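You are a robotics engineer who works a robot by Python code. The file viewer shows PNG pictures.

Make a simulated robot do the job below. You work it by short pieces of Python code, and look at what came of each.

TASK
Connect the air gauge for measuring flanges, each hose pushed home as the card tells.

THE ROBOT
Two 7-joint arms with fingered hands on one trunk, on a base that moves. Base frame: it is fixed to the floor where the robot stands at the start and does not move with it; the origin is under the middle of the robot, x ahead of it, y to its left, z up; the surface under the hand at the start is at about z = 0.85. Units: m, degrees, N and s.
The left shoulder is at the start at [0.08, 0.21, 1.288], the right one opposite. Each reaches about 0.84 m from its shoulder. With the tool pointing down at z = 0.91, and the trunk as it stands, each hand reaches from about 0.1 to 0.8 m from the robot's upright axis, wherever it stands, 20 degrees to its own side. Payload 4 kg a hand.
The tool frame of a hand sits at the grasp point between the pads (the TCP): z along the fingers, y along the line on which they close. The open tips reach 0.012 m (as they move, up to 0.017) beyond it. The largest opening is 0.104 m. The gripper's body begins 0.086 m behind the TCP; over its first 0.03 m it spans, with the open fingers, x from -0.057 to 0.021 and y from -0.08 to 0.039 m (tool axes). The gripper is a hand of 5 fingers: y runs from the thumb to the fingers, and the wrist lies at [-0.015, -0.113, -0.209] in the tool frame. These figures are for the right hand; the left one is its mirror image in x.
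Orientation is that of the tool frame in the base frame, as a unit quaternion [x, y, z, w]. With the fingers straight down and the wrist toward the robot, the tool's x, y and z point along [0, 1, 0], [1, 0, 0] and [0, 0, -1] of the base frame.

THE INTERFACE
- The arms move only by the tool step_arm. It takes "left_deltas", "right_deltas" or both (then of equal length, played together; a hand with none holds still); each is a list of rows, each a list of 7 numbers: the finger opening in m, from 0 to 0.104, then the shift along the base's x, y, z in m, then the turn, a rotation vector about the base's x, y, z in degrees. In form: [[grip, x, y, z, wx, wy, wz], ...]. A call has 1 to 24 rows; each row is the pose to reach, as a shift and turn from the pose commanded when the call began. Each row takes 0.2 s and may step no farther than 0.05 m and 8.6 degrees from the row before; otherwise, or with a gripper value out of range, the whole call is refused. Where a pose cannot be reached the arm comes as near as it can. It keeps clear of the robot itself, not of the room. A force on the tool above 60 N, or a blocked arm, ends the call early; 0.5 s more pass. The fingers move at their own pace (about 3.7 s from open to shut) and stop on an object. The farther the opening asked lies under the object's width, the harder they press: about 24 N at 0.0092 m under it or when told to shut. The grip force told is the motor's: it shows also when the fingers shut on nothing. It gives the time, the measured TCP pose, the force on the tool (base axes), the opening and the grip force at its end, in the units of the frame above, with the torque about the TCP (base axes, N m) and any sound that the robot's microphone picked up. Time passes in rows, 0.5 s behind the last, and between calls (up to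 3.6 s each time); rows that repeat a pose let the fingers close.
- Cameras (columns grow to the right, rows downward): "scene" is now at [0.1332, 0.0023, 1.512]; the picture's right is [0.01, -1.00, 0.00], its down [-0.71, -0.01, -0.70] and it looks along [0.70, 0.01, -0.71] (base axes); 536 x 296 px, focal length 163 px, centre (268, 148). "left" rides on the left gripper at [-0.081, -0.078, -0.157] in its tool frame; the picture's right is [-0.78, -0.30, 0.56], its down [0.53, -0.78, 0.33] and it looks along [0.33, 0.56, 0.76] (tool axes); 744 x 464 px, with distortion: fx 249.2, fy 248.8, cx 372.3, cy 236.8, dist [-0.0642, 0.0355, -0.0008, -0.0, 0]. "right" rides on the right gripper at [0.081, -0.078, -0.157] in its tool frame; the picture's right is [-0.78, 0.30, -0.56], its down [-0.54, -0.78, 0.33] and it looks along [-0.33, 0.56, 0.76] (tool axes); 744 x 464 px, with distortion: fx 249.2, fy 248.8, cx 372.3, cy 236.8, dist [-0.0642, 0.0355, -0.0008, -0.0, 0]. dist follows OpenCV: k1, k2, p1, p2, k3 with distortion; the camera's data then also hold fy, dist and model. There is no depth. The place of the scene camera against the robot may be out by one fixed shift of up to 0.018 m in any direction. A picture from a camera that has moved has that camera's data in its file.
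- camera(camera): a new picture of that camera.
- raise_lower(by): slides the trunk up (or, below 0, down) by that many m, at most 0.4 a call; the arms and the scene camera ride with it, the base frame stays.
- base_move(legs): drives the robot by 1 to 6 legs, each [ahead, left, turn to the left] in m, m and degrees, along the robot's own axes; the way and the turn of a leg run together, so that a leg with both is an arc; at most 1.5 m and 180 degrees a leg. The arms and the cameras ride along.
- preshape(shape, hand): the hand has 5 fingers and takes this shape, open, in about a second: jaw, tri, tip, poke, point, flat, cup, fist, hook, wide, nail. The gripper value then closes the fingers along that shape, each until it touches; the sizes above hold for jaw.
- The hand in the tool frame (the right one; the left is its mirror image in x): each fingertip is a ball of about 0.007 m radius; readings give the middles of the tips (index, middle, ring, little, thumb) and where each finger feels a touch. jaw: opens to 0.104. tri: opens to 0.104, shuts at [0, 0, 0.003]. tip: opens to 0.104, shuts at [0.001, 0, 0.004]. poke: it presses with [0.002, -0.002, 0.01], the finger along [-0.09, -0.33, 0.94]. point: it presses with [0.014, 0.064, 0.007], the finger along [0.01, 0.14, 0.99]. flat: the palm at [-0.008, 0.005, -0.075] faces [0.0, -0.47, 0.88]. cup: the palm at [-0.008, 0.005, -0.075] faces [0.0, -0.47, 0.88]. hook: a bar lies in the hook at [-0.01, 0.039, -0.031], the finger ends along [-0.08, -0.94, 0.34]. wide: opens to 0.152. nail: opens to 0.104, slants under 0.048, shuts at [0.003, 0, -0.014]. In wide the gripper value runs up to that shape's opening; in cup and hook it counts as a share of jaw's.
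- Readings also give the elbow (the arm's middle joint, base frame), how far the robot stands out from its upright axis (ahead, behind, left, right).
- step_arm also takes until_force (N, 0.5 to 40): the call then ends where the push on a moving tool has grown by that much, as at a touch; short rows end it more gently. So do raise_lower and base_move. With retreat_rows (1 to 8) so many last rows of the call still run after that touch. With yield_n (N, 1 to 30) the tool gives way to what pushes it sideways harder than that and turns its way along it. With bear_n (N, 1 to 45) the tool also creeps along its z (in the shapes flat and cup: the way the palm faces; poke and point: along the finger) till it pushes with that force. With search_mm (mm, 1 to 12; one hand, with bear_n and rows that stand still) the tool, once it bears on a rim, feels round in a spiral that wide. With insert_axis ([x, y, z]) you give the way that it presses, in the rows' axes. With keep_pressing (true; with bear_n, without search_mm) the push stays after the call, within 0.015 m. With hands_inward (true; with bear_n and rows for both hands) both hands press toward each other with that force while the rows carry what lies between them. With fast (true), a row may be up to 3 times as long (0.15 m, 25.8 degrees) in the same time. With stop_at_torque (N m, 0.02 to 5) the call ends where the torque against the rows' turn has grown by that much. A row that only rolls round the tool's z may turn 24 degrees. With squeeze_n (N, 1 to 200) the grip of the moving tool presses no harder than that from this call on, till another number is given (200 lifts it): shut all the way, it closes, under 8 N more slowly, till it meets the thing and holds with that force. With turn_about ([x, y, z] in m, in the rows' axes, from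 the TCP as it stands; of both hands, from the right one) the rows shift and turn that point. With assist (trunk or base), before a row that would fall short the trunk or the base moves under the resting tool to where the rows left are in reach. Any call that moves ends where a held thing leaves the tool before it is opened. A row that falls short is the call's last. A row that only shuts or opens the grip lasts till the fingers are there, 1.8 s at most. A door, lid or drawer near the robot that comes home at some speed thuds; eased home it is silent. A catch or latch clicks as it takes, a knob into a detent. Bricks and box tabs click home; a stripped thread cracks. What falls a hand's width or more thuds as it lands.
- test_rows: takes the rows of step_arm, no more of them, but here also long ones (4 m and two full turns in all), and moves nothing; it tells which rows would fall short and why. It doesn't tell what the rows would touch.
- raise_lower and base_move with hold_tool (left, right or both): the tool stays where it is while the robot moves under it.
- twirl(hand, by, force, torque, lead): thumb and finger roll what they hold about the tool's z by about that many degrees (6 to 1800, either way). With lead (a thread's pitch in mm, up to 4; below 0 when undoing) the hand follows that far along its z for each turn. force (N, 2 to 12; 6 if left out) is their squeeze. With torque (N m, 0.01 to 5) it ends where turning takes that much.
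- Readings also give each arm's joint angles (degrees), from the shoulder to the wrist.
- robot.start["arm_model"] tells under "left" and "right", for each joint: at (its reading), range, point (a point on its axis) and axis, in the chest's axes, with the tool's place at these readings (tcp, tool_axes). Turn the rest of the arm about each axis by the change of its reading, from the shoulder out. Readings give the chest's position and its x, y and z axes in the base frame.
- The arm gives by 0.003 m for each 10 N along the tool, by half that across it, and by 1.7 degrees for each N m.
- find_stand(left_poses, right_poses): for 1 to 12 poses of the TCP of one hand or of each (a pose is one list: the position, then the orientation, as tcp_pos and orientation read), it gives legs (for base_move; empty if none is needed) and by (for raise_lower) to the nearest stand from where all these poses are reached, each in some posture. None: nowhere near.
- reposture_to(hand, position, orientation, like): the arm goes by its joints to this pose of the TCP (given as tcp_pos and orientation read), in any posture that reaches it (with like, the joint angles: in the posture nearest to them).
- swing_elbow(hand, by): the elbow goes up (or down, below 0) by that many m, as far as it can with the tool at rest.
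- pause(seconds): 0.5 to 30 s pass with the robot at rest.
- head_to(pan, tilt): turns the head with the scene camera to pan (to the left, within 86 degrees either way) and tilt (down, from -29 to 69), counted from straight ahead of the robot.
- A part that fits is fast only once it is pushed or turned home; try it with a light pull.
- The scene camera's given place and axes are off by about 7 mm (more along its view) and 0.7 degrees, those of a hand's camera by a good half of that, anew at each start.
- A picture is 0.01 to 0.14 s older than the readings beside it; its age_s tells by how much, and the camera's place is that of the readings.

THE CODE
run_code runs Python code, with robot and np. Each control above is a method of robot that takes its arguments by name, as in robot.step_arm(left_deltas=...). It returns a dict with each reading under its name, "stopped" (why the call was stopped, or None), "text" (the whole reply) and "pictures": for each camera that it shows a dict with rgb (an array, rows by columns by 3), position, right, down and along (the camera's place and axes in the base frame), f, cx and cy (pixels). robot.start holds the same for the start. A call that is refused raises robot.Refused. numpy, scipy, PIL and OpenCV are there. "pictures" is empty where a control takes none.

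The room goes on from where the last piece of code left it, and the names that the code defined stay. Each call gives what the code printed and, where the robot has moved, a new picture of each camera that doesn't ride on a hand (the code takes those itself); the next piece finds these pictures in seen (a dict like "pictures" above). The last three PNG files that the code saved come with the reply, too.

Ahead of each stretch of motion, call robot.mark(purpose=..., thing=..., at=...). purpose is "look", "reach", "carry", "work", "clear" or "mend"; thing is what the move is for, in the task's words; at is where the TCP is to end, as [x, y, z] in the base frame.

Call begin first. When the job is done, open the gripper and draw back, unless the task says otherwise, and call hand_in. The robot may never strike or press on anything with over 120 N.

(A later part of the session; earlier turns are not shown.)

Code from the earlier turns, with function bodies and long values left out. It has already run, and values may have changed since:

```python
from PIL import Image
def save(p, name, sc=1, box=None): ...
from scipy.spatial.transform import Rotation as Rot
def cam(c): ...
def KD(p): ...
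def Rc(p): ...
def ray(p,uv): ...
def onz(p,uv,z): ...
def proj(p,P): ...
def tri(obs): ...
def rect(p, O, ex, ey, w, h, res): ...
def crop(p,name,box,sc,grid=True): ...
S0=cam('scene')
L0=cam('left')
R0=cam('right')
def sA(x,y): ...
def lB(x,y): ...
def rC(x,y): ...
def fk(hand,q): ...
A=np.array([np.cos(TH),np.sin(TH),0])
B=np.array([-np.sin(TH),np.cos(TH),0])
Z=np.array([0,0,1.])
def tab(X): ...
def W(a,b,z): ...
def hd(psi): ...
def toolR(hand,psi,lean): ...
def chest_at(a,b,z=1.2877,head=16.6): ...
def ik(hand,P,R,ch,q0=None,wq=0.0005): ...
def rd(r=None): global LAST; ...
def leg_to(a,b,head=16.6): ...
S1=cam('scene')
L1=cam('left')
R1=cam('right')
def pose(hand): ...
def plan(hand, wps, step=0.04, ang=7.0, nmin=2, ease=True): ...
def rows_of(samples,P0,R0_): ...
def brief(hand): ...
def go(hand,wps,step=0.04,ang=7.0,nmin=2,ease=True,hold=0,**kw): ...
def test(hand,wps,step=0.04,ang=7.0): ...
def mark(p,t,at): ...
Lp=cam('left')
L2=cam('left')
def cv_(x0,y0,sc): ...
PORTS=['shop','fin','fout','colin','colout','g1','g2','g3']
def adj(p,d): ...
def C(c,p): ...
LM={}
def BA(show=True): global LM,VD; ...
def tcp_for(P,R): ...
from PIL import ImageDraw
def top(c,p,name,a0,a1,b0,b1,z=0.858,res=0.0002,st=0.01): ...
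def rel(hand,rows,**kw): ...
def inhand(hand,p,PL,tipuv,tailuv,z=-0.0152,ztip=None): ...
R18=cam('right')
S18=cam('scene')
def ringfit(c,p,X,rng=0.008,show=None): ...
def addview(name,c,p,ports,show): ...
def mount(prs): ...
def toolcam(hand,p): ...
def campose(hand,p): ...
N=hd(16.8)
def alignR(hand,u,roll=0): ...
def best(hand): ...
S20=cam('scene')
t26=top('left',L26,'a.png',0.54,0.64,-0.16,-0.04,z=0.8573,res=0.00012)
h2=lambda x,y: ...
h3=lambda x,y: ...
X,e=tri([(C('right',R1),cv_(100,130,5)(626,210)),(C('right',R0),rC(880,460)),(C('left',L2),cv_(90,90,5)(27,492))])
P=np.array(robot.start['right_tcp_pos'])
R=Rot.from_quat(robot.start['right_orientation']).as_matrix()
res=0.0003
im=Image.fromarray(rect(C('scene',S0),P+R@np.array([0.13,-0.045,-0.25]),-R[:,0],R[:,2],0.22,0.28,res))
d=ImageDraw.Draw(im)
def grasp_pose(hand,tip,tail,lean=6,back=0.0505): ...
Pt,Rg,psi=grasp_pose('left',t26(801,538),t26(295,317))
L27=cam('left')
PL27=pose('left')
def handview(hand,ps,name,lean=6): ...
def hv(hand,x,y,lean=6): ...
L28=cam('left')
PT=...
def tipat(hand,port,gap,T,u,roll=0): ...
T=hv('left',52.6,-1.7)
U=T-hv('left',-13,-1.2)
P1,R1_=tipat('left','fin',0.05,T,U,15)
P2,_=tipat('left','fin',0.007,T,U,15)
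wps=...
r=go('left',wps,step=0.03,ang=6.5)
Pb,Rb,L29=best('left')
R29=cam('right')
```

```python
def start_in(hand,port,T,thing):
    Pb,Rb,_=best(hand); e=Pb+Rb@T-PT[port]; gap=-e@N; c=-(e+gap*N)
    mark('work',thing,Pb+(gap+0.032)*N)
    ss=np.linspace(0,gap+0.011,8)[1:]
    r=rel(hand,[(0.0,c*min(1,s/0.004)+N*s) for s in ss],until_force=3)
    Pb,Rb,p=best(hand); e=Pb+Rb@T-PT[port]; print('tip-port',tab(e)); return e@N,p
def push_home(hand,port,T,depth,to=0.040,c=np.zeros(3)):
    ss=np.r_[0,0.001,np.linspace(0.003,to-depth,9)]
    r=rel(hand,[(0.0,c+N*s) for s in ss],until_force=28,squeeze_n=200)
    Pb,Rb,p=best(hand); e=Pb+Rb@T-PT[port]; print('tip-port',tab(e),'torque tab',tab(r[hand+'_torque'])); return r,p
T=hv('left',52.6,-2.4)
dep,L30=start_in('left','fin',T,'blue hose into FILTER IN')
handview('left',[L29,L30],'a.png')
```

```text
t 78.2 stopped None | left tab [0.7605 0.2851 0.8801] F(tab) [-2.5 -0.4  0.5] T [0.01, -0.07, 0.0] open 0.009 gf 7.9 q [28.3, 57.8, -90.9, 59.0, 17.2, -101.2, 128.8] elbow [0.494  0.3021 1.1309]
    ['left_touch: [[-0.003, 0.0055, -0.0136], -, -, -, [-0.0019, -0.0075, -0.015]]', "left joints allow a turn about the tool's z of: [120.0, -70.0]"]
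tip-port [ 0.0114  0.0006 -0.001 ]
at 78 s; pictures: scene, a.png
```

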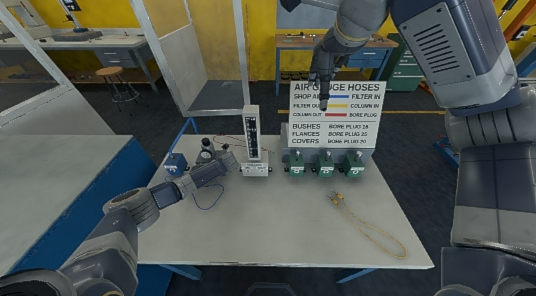

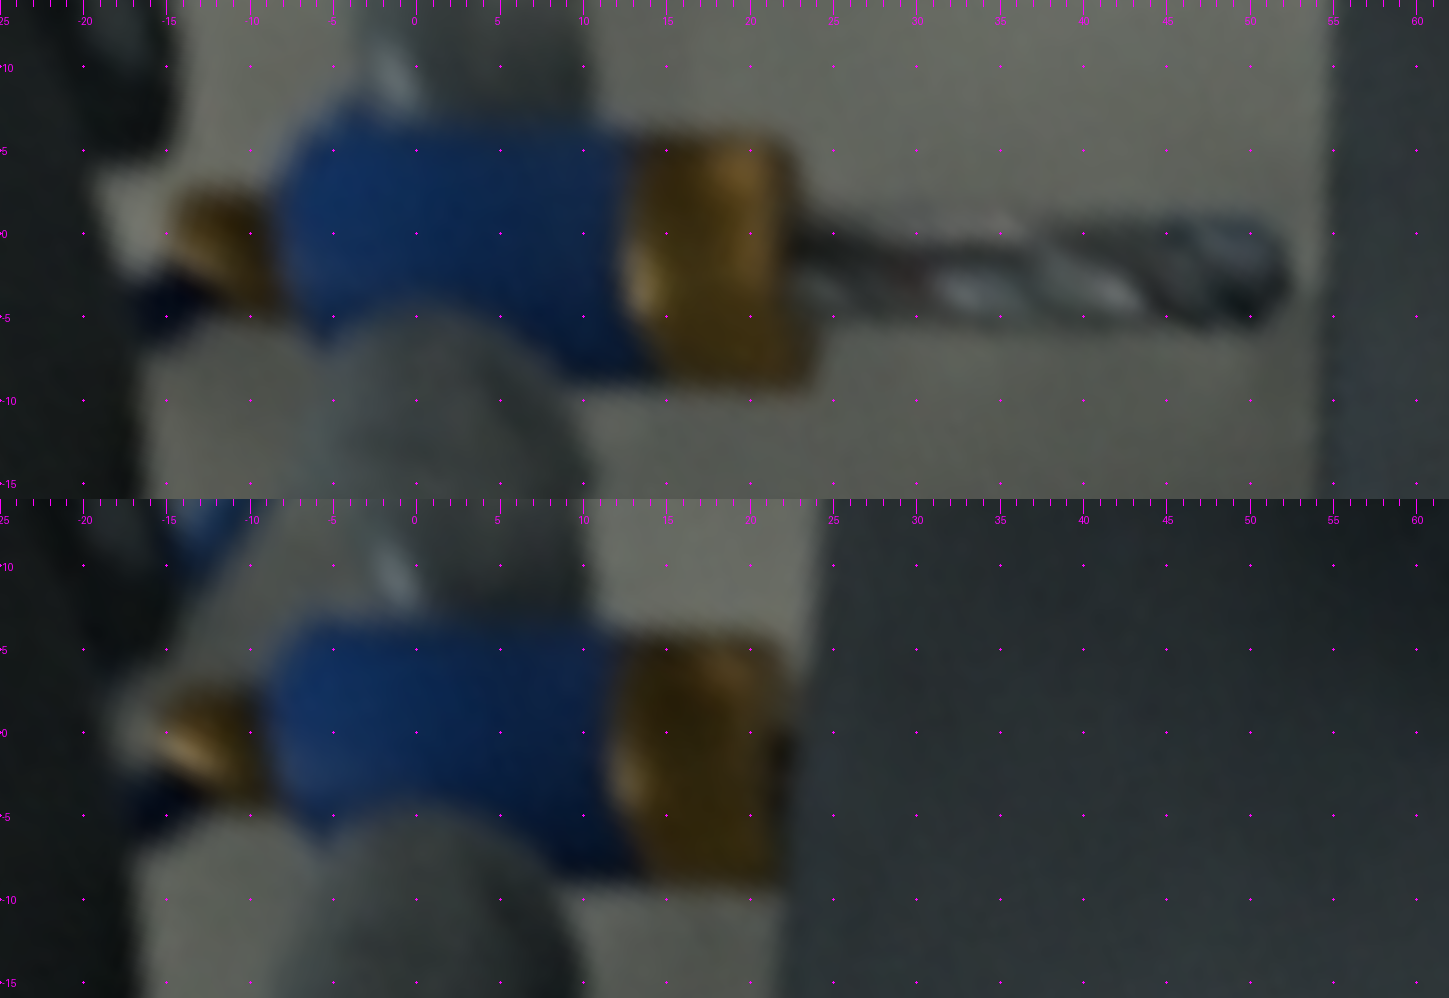

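```python
r,L31=push_home('left','fin',T,dep+0.001,to=0.043)
handview('left',[L30,L31],'a.png'); save(L31,'c.png',2); crop(cam('right'),'b.png',(0,100,200,280),6)
```

```text
t 80.8 stopped None | left tab [0.784  0.2834 0.881 ] F(tab) [-18.6  -1.2   2.2] T [0.1, -0.25, 0.01] open 0.0073 gf 24.2 q [22.7, 59.3, -88.0, 49.8, 18.2, -97.6, 126.8] elbow [0.5094 0.2803 1.1351]
    ['left_touch: [[-0.0032, 0.0059, -0.014], -, -, -, [-0.0004, -0.0081, -0.0163]]', "left joints allow a turn about the tool's z of: [110.0, -40.0]", 'heard: snap']
tip-port [ 0.0342 -0.0001 -0.0004] torque tab [ 0.0244 -0.2681  0.01  ]
at 81 s; pictures: scene, a.png, c.png, b.png
```

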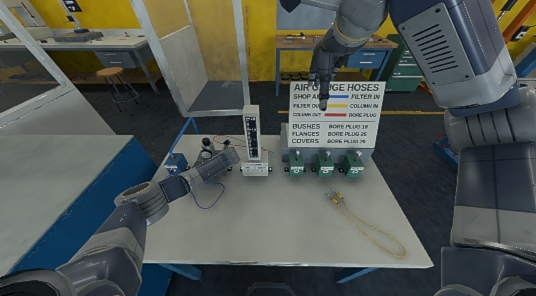

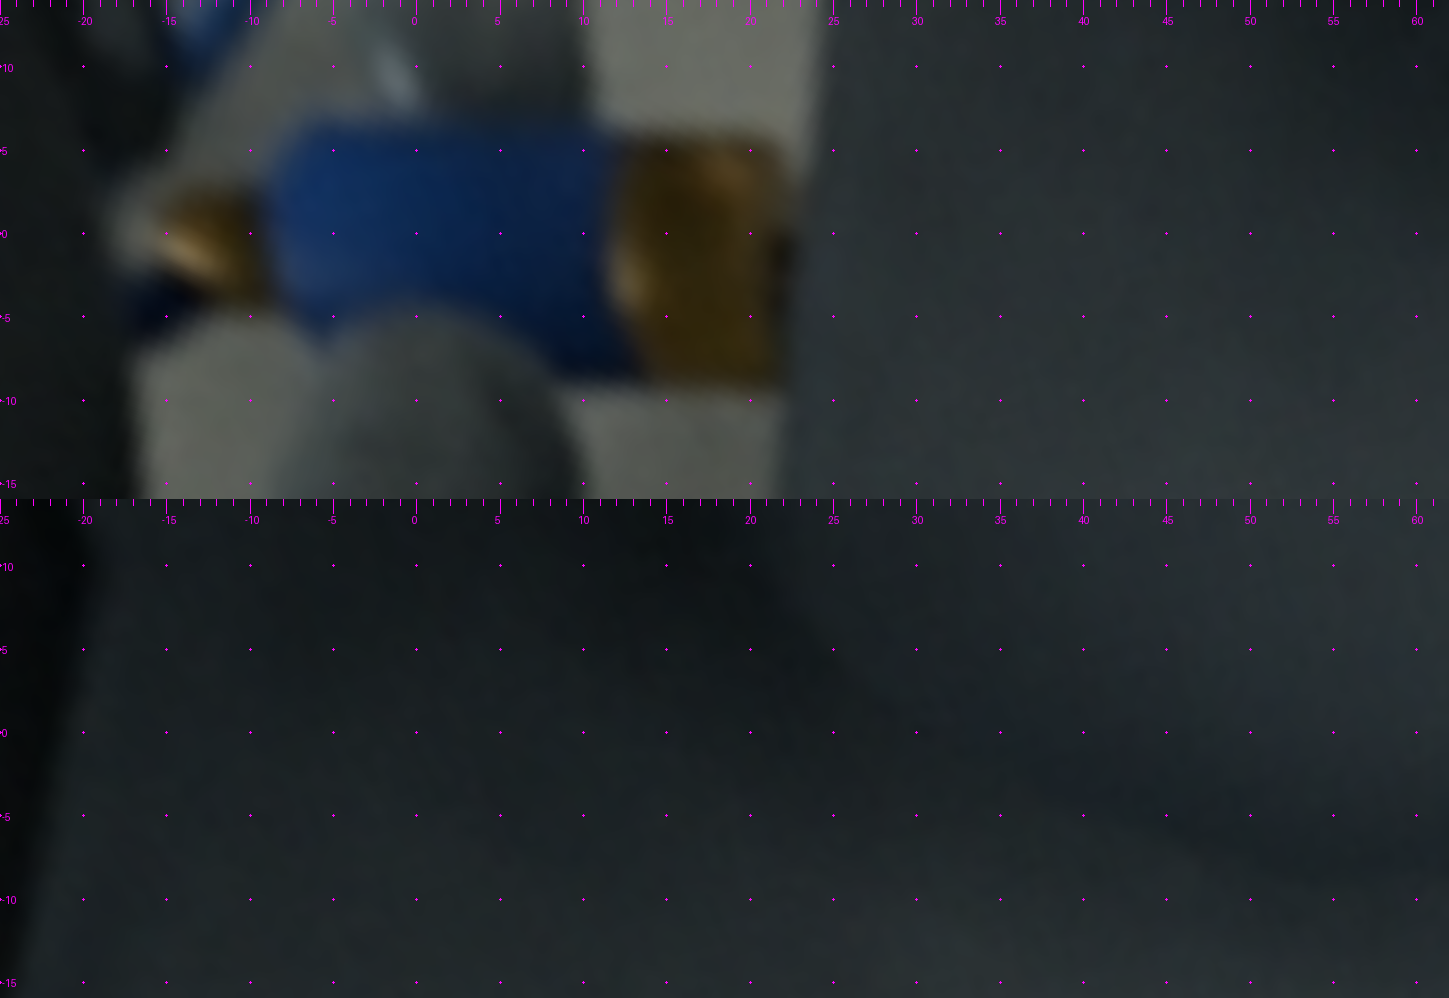

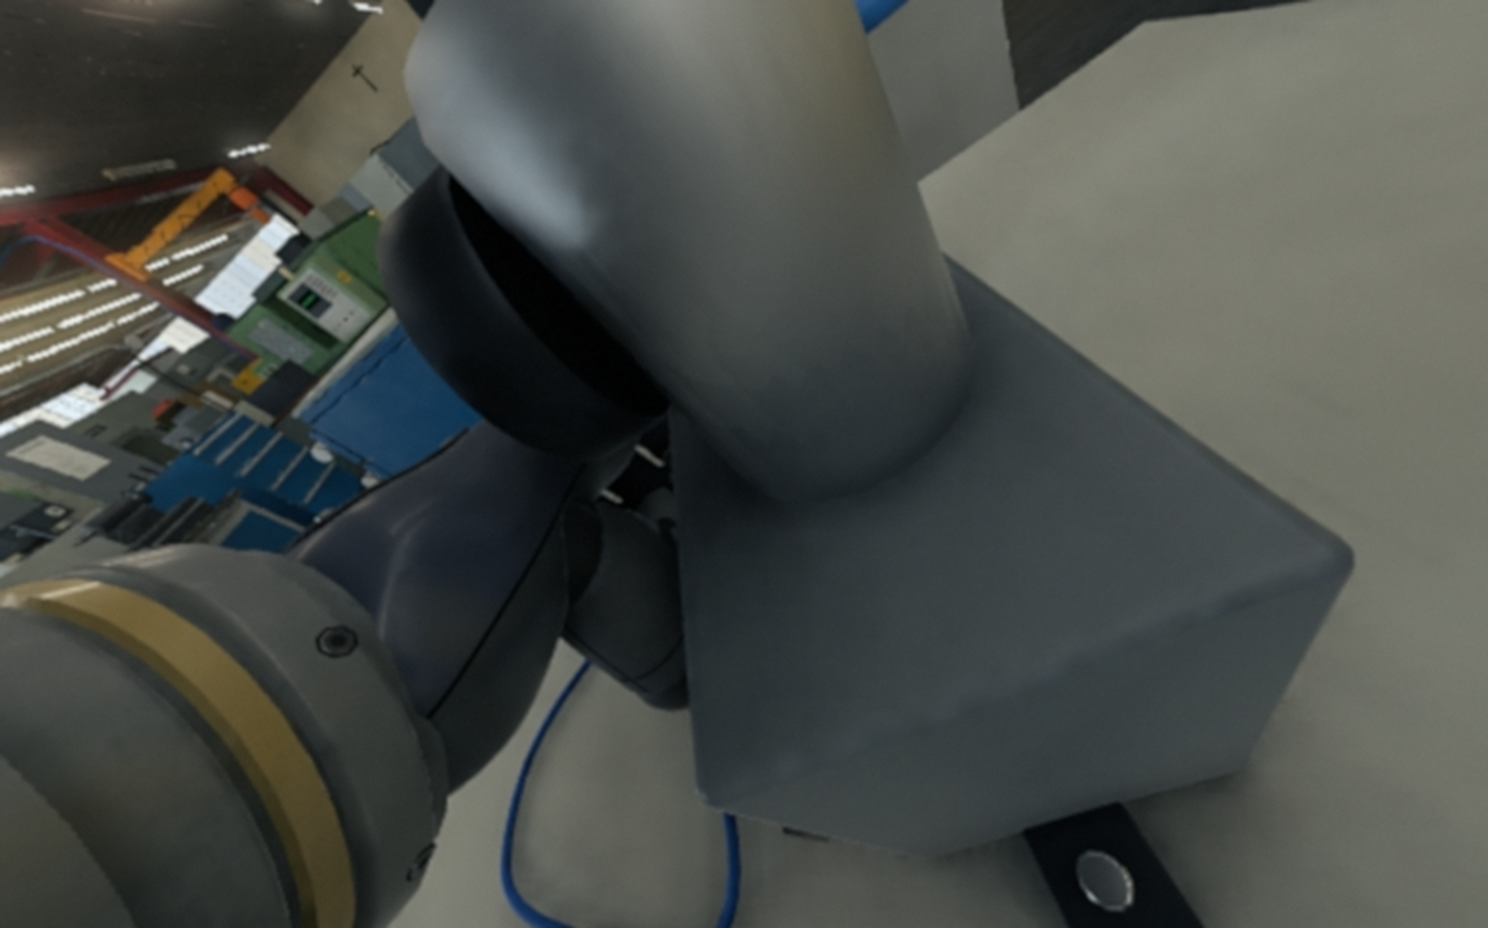

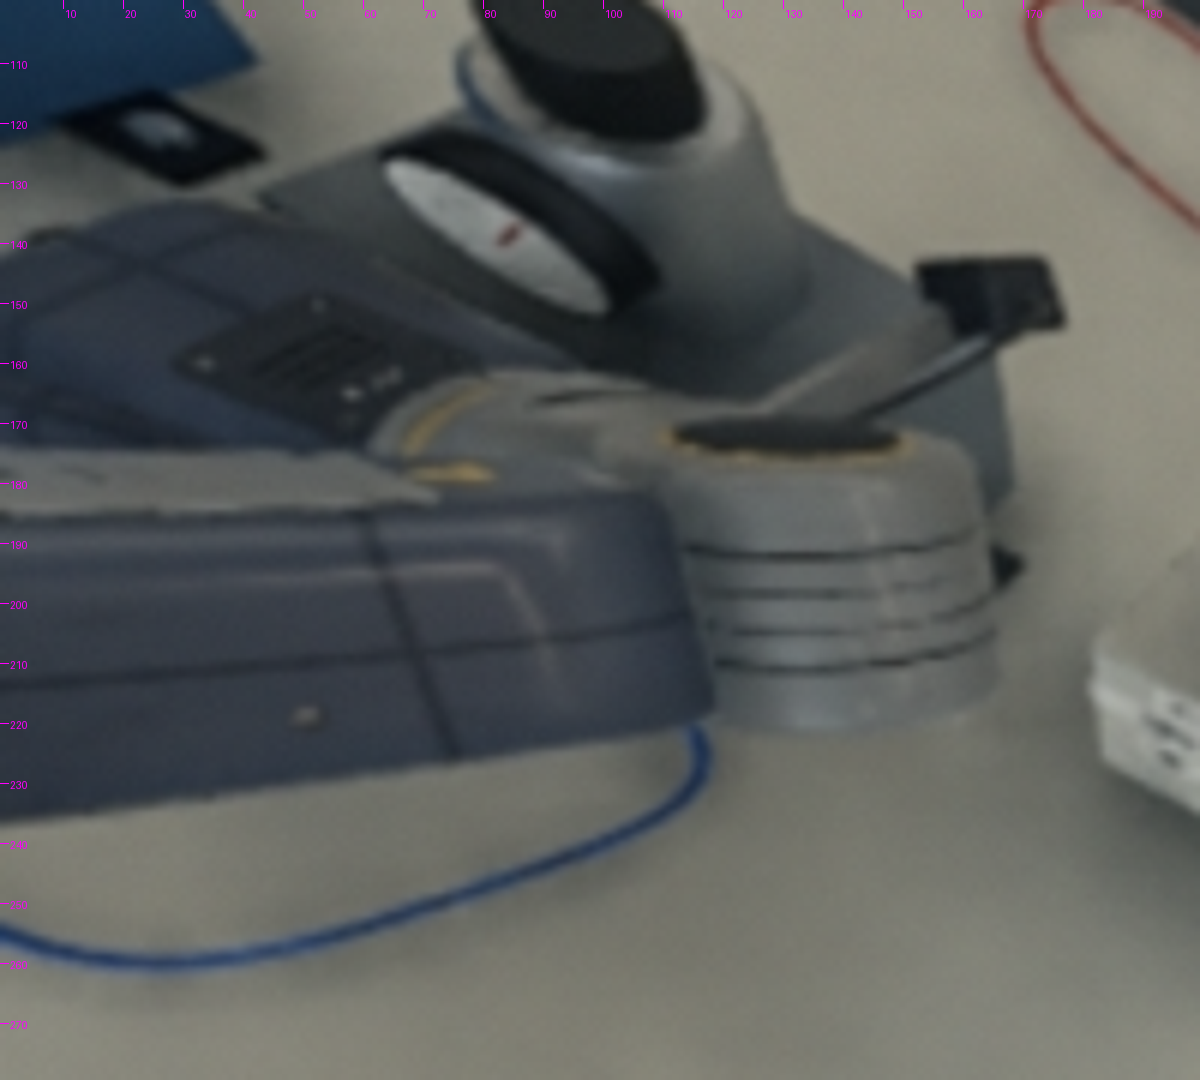

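```python
mark('work','light pull on the blue hose at FILTER IN',pose('left')[0]-0.003*N)
r=rel('left',[(0.0,-N*s) for s in (0.005,0.010,0.0135,0.015)])
Pb,Rb,L32=best('left'); print('tip-port',tab(Pb+Rb@T-PT['fin']))
tr1=top('right',R18,'a.png',0.76,1.14,-0.2,0.36,z=0.855,res=0.0004,st=0.02)
tr2=top('left',Lp,'b.png',0.76,1.14,-0.2,0.36,z=0.855,res=0.0004,st=0.02)
tr3=top('right',R1,'c.png',0.76,1.14,-0.2,0.36,z=0.855,res=0.0004,st=0.02)
for uv in [(743,463),(743,355),(620,463)]: print(onz(C('left',L0),uv,0.25).round(3),onz(C('left',L0),uv,0.85).round(3))
for uv in [(0,463),(200,463),(400,463)]: print(onz(C('right',R0),uv,0.25).round(3),onz(C('right',R0),uv,0.85).round(3))
```

```text
t 81.9 stopped None | left tab [0.781  0.2838 0.8802] F(tab) [ 7.8 -0.2  1.1] T [-0.04, 0.11, 0.05] open 0.0072 gf 24.0 q [25.1, 59.3, -89.9, 53.9, 18.5, -98.8, 128.0] elbow [0.5079 0.2913 1.1344]
    ['left_touch: [[-0.0042, 0.0051, -0.0137], -, -, -, [-0.0027, -0.0083, -0.0151]]', "left joints allow a turn about the tool's z of: [120.0, -50.0]"]
tip-port [ 0.0311 -0.0012 -0.0003]
[-0.019  0.003  0.25 ] [0.156 0.098 0.85 ]
[ 0.162 -0.18   0.25 ] [0.246 0.007 0.85 ]
[-0.012  0.229  0.25 ] [0.159 0.211 0.85 ]
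[0.048 0.181 0.25 ] [0.217 0.083 0.85 ]
[ 0.078 -0.263  0.25 ] [ 0.233 -0.149  0.85 ]
[ 0.227 -1.171  0.25 ] [ 0.31  -0.624  0.85 ]
at 82 s; pictures: scene, a.png, b.png, c.png
```

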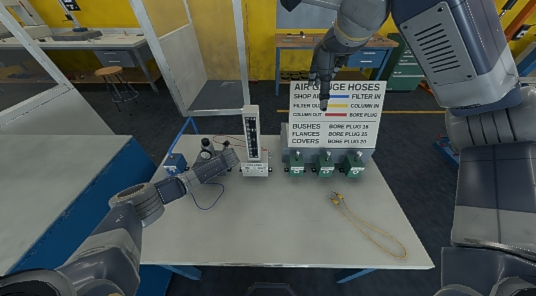

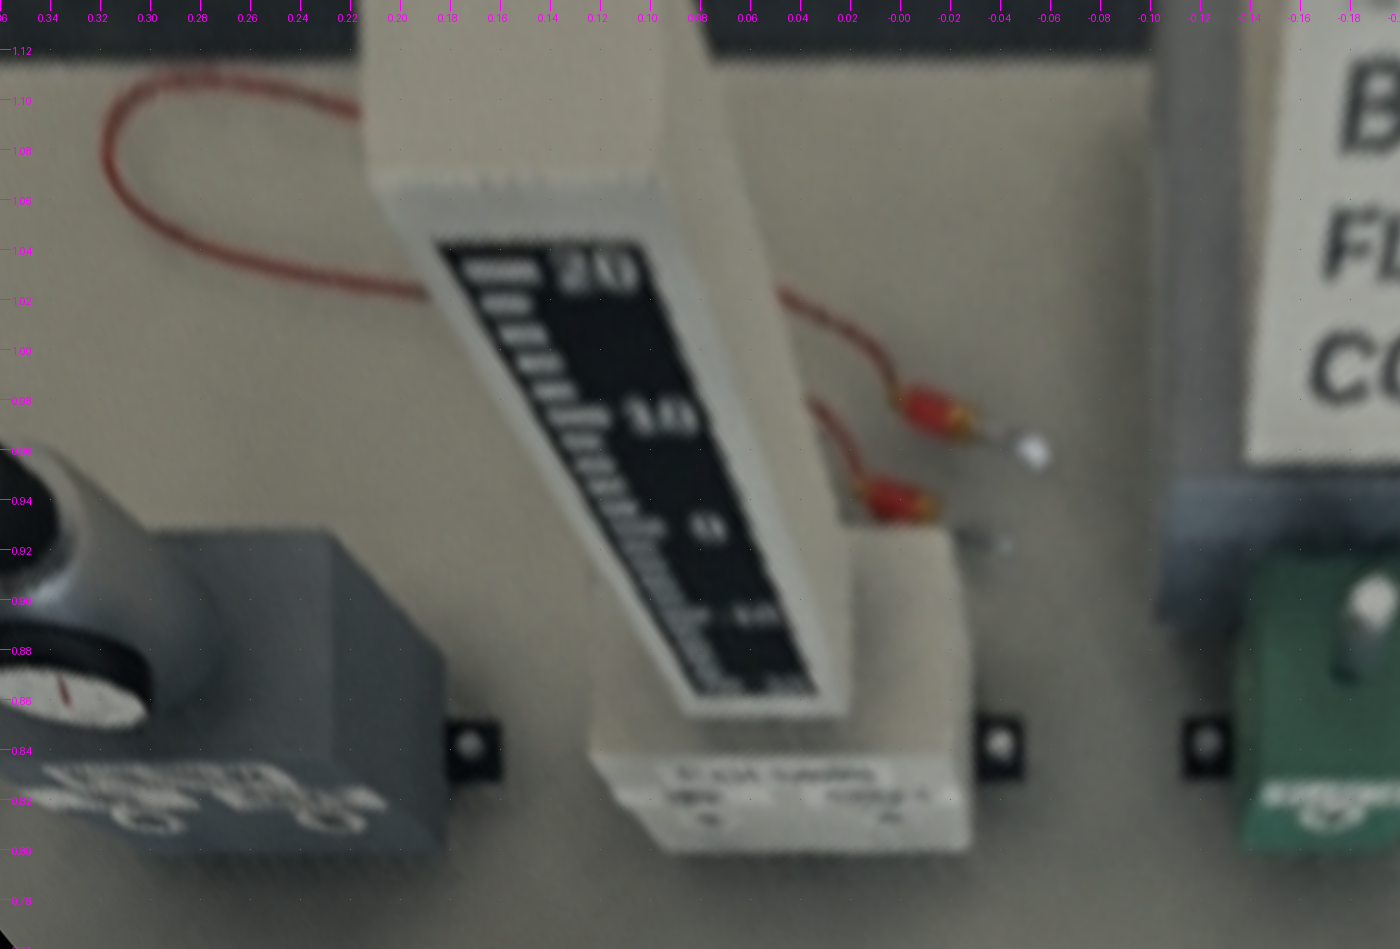

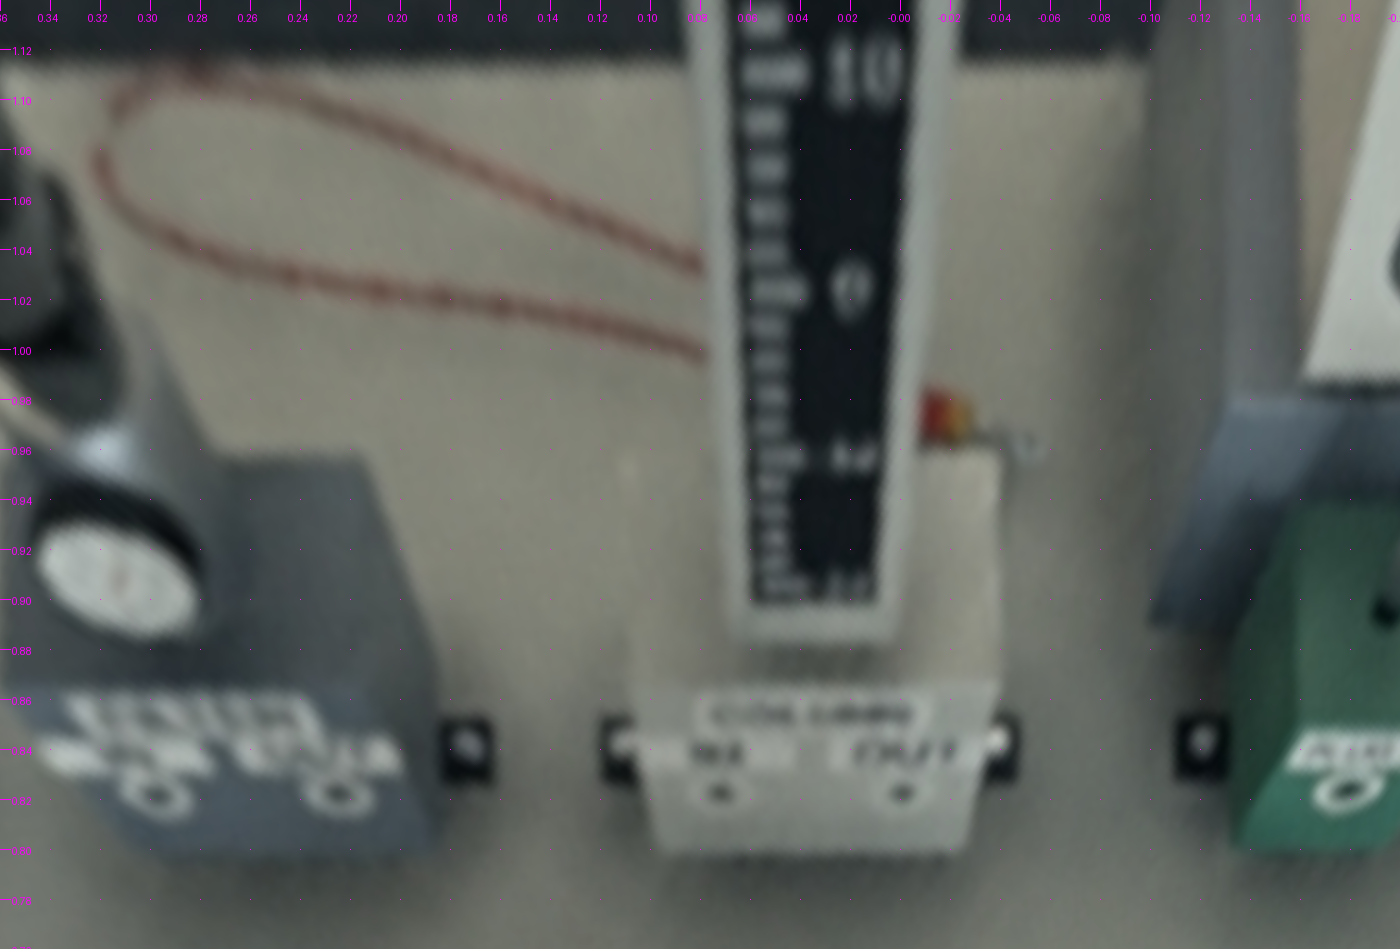

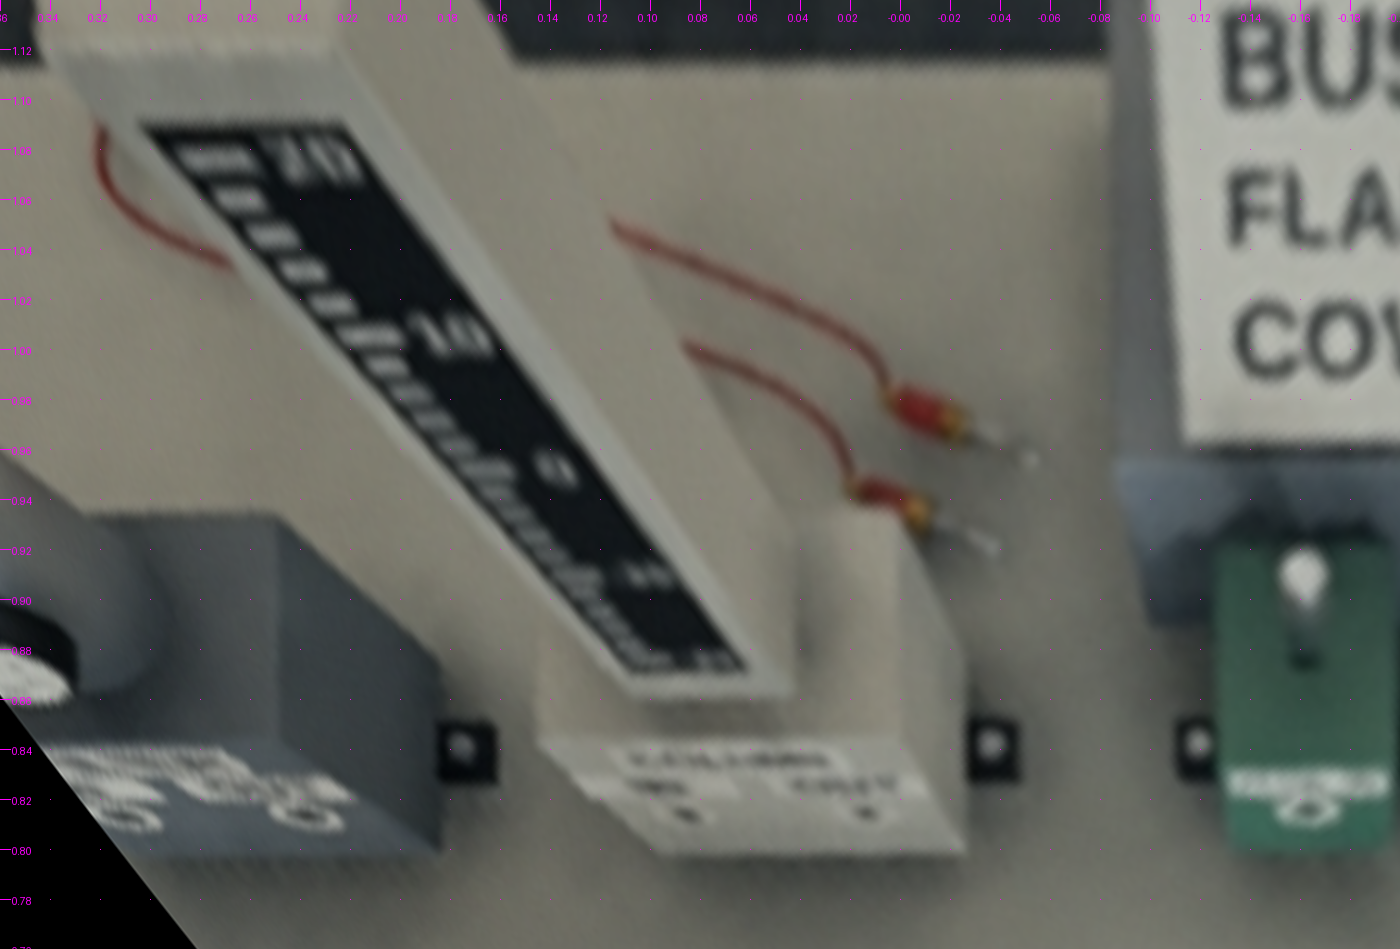

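```python
TB=np.array([A,B,Z])
BOX={'colbase':((.80,-.027,.85),(.88,.096,.957)),'column':((.817,.0075,.85),(.872,.063,1.208)),'filter':((.80,.182,.85),(.88,.307,.96)),
 'dial':((.803,.219,.96),(.82,.269,1.028)),'shop':((.80,.404,.85),(.88,.466,.927)),'pipe':((.83,.425,.92),(1.2,.445,.99)),
 'g1':((.802,-.195,.85),(.882,-.134,.93)),'g2':((.802,-.335,.85),(.882,-.274,.93)),'g3':((.802,-.475,.85),(.882,-.414,.93)),
 'stand':((.89,-.57,.85),(1.08,-.10,.96)),'table':((.443,-.6,.82),(1.117,.55,.85))}
CYL={'reg':(.843,.244,.031,1.03),'knob':(.843,.244,.019,1.052),'p1':(.842,-.1645,.009,.997),'p2':(.842,-.305,.011,.997),'p3':(.842,-.4446,.0135,.997)}
def sdbox(X,lo,hi):
    lo=np.array(lo);hi=np.array(hi);q=np.abs(X-(lo+hi)/2)-(hi-lo)/2
    return np.linalg.norm(np.maximum(q,0),axis=1)+np.minimum(q.max(1),0)
def sdall(X):
    D={k:sdbox(X,*v) for k,v in BOX.items()}
    for k,(a,b,r,h) in CYL.items():
        q=np.stack([np.hypot(X[:,0]-a,X[:,1]-b)-r,X[:,2]-h],1); D[k]=np.linalg.norm(np.maximum(q,0),axis=1)+np.minimum(q.max(1),0)
    u=np.array([.152,0,.261]);L=np.linalg.norm(u);u/=L;n=np.array([u[2],0,-u[0]]);Y=X-np.array([.8996,0,.962])
    D['card']=sdbox(np.stack([Y@u,Y[:,1],Y@n],1),(0,-.547,0),(L,-.125,.012))
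    return D
HS=[('idip',(-.004,.037,-.028),.009),('ipip',(-.006,.055,-.045),.011),('imcp',(-.008,.035,-.075),.014),('tip_',(-.002,-.04,-.03),.011),('tmcp',(-.002,-.045,-.06),.015),('tbase',(-.005,-.03,-.08),.018),('itip',(-.003,.02,-.0135),.006),('ttip',(-.003,-.02,-.0145),.007)]
for x in (-.004,.018,.04):
    for t in (0,.5,1): HS.append(('palm',(x,.03-.065*t,-.072-.036*t),.018))
    HS.append(('tuck',(x+.008,.025,-.037),.011)); HS.append(('tuck',(x+.008,.005,-.035),.009))
for t in np.linspace(0,1,5): HS.append(('flange',(.015,-.05-.063*t,-.125-.084*t),.033))
HS.append(('cam',(-.084,-.083,-.164),.02))
for t in (.25,.5,.75): HS.append(('bracket',(-.084+.08*t,-.083,-.164-.012*t),.009))
HS.append(('wrist',(.015,-.113,-.209),.048))
HN=[h[0] for h in HS];HP=np.array([h[1] for h in HS]);HR=np.array([h[2] for h in HS])
def clear(hand,P,R,J=None,n=2,skip=()):
    X=(HP*[1 if hand=='left' else -1,1,1])@R.T+P; rr=HR; names=HN
    if J is not None:
        ts=np.linspace(.15,1,7); X=np.vstack([X,J[5]+np.outer(ts,J[3]-J[5]),J[3]+np.outer([.3,.6],J[1]-J[3])]); rr=np.r_[HR,[.046]*6,.065,.06,.06]; names=HN+['fore']*6+['elbow','upper','upper']
    out=[]
    for k,d in sdall(X@TB.T).items():
        if k in skip: continue
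        d=d-rr
        if k=='table': d=np.where([nm in('itip','ttip','tuck','idip','tip_') for nm in names],1,d)
        i=d.argmin(); out.append((round(float(d[i]),3),k,names[i]))
    return sorted(out)[:n]
def gpose(hand,Pc,psi_tab,lean,roll=0):
    R=toolR(hand,psi_tab+16.6,lean); R=Rot.from_rotvec(hd(psi_tab+16.6)*np.radians(roll)*(1 if hand=='left' else -1)).as_matrix()@R
    return Pc-R@np.array([-.003 if hand=='left' else .003,-.001,-.0148]),R
for lean in (6,15,25,35,45):
    for sk in (-30,-15,0,15,30,45):
        P,R=gpose('left',W(.975,-.009,.858),-111+sk,lean); print('L red1 lean',lean,'skew',sk,clear('left',P,R),'wrist',tab(P+R@HP[-1]).round(2))
```

```text
L red1 lean 6 skew -30 [(-0.019, 'column', 'cam'), (0.027, 'table', 'ipip')] wrist [0.93 0.1  1.05]
L red1 lean 6 skew -15 [(-0.005, 'column', 'wrist'), (0.027, 'table', 'ipip')] wrist [0.91 0.09 1.05]
L red1 lean 6 skew 0 [(-0.035, 'column', 'wrist'), (0.022, 'colbase', 'flange')] wrist [0.88 0.07 1.05]
L red1 lean 6 skew 15 [(-0.052, 'column', 'wrist'), (0.012, 'colbase', 'flange')] wrist [0.87 0.04 1.05]
L red1 lean 6 skew 30 [(-0.052, 'column', 'wrist'), (0.006, 'colbase', 'flange')] wrist [0.86 0.01 1.05]
L red1 lean 6 skew 45 [(-0.021, 'column', 'wrist'), (0.004, 'card', 'cam')] wrist [ 0.86 -0.02  1.05]
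L red1 lean 15 skew -30 [(0.001, 'column', 'cam'), (0.027, 'table', 'ipip')] wrist [0.96 0.12 1.04]
L red1 lean 15 skew -15 [(-0.007, 'column', 'cam'), (0.027, 'table', 'ipip')] wrist [0.92 0.11 1.04]
L red1 lean 15 skew 0 [(-0.009, 'column', 'wrist'), (0.025, 'colbase', 'flange')] wrist [0.89 0.09 1.04]
L red1 lean 15 skew 15 [(-0.041, 'column', 'wrist'), (0.01, 'colbase', 'flange')] wrist [0.87 0.07 1.04]
L red1 lean 15 skew 30 [(-0.066, 'column', 'wrist'), (-0.0, 'colbase', 'flange')] wrist [0.85 0.04 1.04]
L red1 lean 15 skew 45 [(-0.048, 'column', 'wrist'), (-0.006, 'colbase', 'flange')] wrist [0.85 0.01 1.04]
L red1 lean 25 skew -30 [(0.023, 'column', 'cam'), (0.024, 'table', 'palm')] wrist [0.98 0.14 1.03]
L red1 lean 25 skew -15 [(0.011, 'column', 'cam'), (0.024, 'table', 'palm')] wrist [0.94 0.14 1.03]
L red1 lean 25 skew 0 [(0.003, 'column', 'cam'), (0.024, 'table', 'palm')] wrist [0.91 0.12 1.03]
L red1 lean 25 skew 15 [(-0.01, 'column', 'wrist'), (0.006, 'colbase', 'flange')] wrist [0.87 0.1  1.03]
L red1 lean 25 skew 30 [(-0.04, 'column', 'wrist'), (-0.01, 'colbase', 'flange')] wrist [0.85 0.07 1.03]
L red1 lean 25 skew 45 [(-0.064, 'column', 'wrist'), (-0.019, 'colbase', 'flange')] wrist [0.83 0.04 1.03]
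L red1 lean 35 skew -30 [(0.012, 'table', 'palm'), (0.046, 'column', 'cam')] wrist [1.   0.16 1.01]
L red1 lean 35 skew -15 [(0.012, 'table', 'palm'), (0.028, 'column', 'cam')] wrist [0.96 0.16 1.01]
L red1 lean 35 skew 0 [(0.012, 'table', 'palm'), (0.013, 'column', 'cam')] wrist [0.92 0.15 1.01]
L red1 lean 35 skew 15 [(-0.003, 'colbase', 'flange'), (0.003, 'column', 'cam')] wrist [0.88 0.13 1.01]
L red1 lean 35 skew 30 [(-0.018, 'colbase', 'flange'), (-0.015, 'column', 'flange')] wrist [0.84 0.1  1.01]
L red1 lean 35 skew 45 [(-0.05, 'column', 'wrist'), (-0.034, 'colbase', 'flange')] wrist [0.82 0.06 1.01]
L red1 lean 45 skew -30 [(0.0, 'table', 'palm'), (0.049, 'stand', 'ipip')] wrist [1.02 0.17 0.98]
L red1 lean 45 skew -15 [(0.0, 'table', 'palm'), (0.047, 'column', 'cam')] wrist [0.97 0.18 0.98]
L red1 lean 45 skew 0 [(0.0, 'table', 'palm'), (0.003, 'filter', 'wrist')] wrist [0.92 0.17 0.98]
L red1 lean 45 skew 15 [(-0.01, 'filter', 'wrist'), (0.0, 'table', 'palm')] wrist [0.88 0.15 0.98]
L red1 lean 45 skew 30 [(-0.032, 'colbase', 'flange'), (-0.006, 'column', 'cam')] wrist [0.84 0.12 0.98]
L red1 lean 45 skew 45 [(-0.04, 'colbase', 'flange'), (-0.032, 'column', 'flange')] wrist [0.81 0.08 0.98]
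at 82 s; pictures: none, as the robot has not moved
```

```python
import itertools
RED={'red1':(W(.974,-.0115,.858),-111),'red2':(W(.938,.003,.858),-111)}
res_=[]
for nm,(c,psi) in RED.items():
  for s,part in ((0.008,'sleeve'),(0.04,'nipple')):
    for hand,flip in (('left',0),('right',180)):
      bestl=[]
      for lean,sk,roll in itertools.product((-20,-10,0,10,20,30),(-45,-30,-15,0,15,30,45),(-15,0,15)):
        P,R=gpose(hand,c+s*hd(psi+16.6),psi+flip+sk,lean,roll); cl=clear(hand,P,R,skip=('table',)); w=tab(P+R@(HP[-1]*[1 if hand=='left' else -1,1,1]))
        if w[0]<0.95: bestl.append((cl[0][0],lean,sk,roll,cl,w.round(2).tolist()))
      bestl.sort(reverse=True); print(nm,part,hand)
      for b_ in bestl[:2]+[x for x in bestl if x[3]==0 and abs(x[2])<=30][:2]: print('    ',b_[1:])
for b_ in (0.10,0.12,0.14):
    for hand,psi in (('left',-100),('right',80)):
        P,R=gpose(hand,W(1.005+(b_-.1)*.2,b_,.858),psi,0,0); print('cord',b_,hand,clear(hand,P,R,skip=('table',)),tab(P+R@(HP[-1]*[1 if hand=='left' else -1,1,1])))
```

```text
red1 sleeve left
     (30, 0, -15, [(0.042, 'column', 'wrist'), (0.051, 'colbase', 'tip_')], [0.95, 0.11, 1.04])
     (20, 0, -15, [(0.025, 'column', 'wrist'), (0.051, 'colbase', 'tip_')], [0.94, 0.08, 1.06])
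     (30, -15, 0, [(0.015, 'column', 'cam'), (0.047, 'stand', 'ipip')], [0.95, 0.14, 1.02])
     (30, 0, 0, [(0.004, 'column', 'cam'), (0.021, 'colbase', 'flange')], [0.91, 0.13, 1.02])
red1 sleeve right
     (-10, -45, 15, [(0.025, 'colbase', 'flange'), (0.031, 'stand', 'ipip')], [0.92, 0.13, 1.02])
     (-20, -30, 0, [(0.024, 'stand', 'tuck'), (0.028, 'column', 'wrist')], [0.94, 0.1, 1.05])
     (-20, -30, 0, [(0.024, 'stand', 'tuck'), (0.028, 'column', 'wrist')], [0.94, 0.1, 1.05])
     (10, 15, 0, [(0.003, 'column', 'cam'), (0.008, 'stand', 'palm')], [0.85, -0.06, 1.05])
red1 nipple left
     (30, 0, -15, [(0.02, 'column', 'wrist'), (0.03, 'stand', 'ipip')], [0.94, 0.08, 1.04])
     (20, 0, -15, [(0.011, 'column', 'wrist'), (0.025, 'stand', 'ipip')], [0.93, 0.05, 1.06])
     (30, -15, 0, [(0.004, 'column', 'cam'), (0.017, 'stand', 'ipip')], [0.94, 0.11, 1.02])
     (20, -15, 0, [(0.003, 'column', 'wrist'), (0.013, 'stand', 'ipip')], [0.92, 0.08, 1.03])
red1 nipple right
     (-20, -45, 15, [(0.003, 'stand', 'ipip'), (0.03, 'colbase', 'palm')], [0.94, 0.11, 1.01])
     (-20, -30, 15, [(0.002, 'column', 'wrist'), (0.003, 'stand', 'tuck')], [0.9, 0.1, 1.01])
     (-20, -30, 0, [(-0.005, 'stand', 'tuck'), (0.008, 'column', 'wrist')], [0.93, 0.07, 1.05])
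     (0, 15, 0, [(-0.013, 'stand', 'tuck'), (-0.005, 'column', 'cam')], [0.85, -0.06, 1.05])
red2 sleeve left
     (30, -15, -15, [(0.017, 'column', 'cam'), (0.021, 'colbase', 'tip_')], [0.95, 0.13, 1.04])
     (20, -45, 15, [(0.014, 'column', 'cam'), (0.022, 'colbase', 'cam')], [0.95, 0.17, 1.0])
     (-20, 30, 0, [(-0.017, 'colbase', 'flange'), (-0.001, 'stand', 'cam')], [0.83, -0.07, 1.05])
     (-10, 30, 0, [(-0.019, 'colbase', 'flange'), (-0.007, 'column', 'flange')], [0.83, -0.04, 1.05])
red2 sleeve right
     (-20, -30, -15, [(0.017, 'column', 'wrist'), (0.026, 'colbase', 'tip_')], [0.94, 0.07, 1.07])
     (-20, -45, 0, [(0.011, 'colbase', 'tuck'), (0.024, 'column', 'palm')], [0.93, 0.12, 1.05])
     (-20, -30, 0, [(0.009, 'colbase', 'flange'), (0.01, 'column', 'flange')], [0.9, 0.11, 1.05])
     (30, 15, 0, [(-0.012, 'column', 'cam'), (-0.006, 'colbase', 'tmcp')], [0.81, -0.1, 1.02])
red2 nipple left
     (20, -30, -15, [(0.011, 'column', 'cam'), (0.011, 'stand', 'ipip')], [0.95, 0.07, 1.06])
     (30, -15, -15, [(0.01, 'colbase', 'tip_'), (0.011, 'column', 'cam')], [0.94, 0.1, 1.04])
     (-20, 30, 0, [(-0.008, 'colbase', 'palm'), (-0.007, 'p1', 'cam')], [0.82, -0.1, 1.05])
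     (-20, 15, 0, [(-0.011, 'p1', 'cam'), (-0.008, 'colbase', 'flange')], [0.81, -0.07, 1.05])
red2 nipple right
     (-20, -45, 0, [(0.004, 'colbase', 'palm'), (0.009, 'column', 'wrist')], [0.92, 0.09, 1.05])
     (0, 15, -15, [(-0.001, 'colbase', 'tmcp'), (-0.0, 'column', 'cam')], [0.86, -0.05, 1.07])
     (20, 15, 0, [(-0.018, 'stand', 'palm'), (-0.012, 'column', 'cam')], [0.8, -0.11, 1.03])
     (10, 30, 0, [(-0.019, 'column', 'cam'), (-0.015, 'stand', 'palm')], [0.82, -0.1, 1.05])
cord 0.1 left [(0.018, 'column', 'cam'), (0.039, 'colbase', 'cam')] [0.8978 0.1372 1.0522]
cord 0.1 right [(-0.005, 'column', 'wrist'), (0.033, 'colbase', 'flange')] [0.8916 0.1017 1.0522]
cord 0.12 left [(0.022, 'column', 'cam'), (0.029, 'reg', 'wrist')] [0.9018 0.1572 1.0522]
cord 0.12 right [(0.015, 'column', 'wrist'), (0.039, 'colbase', 'flange')] [0.8956 0.1217 1.0522]
cord 0.14 left [(0.017, 'reg', 'wrist'), (0.025, 'knob', 'wrist')] [0.9058 0.1772 1.0522]
cord 0.14 right [(0.035, 'column', 'wrist'), (0.041, 'reg', 'wrist')] [0.8996 0.1417 1.0522]
at 82 s; pictures: none, as the robot has not moved
```

```python
top('scene',S0,'a.png',-0.4,3.6,-2.8,1.6,z=0.0,res=0.004,st=0.2)
top('scene',S18,'b.png',-0.4,3.6,-2.8,1.6,z=0.0,res=0.004,st=0.2)
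top('right',R0,'c.png',-0.4,3.6,-2.8,1.6,z=0.0,res=0.004,st=0.2)
```

```text
at 82 s; pictures: a.png, b.png, c.png
```

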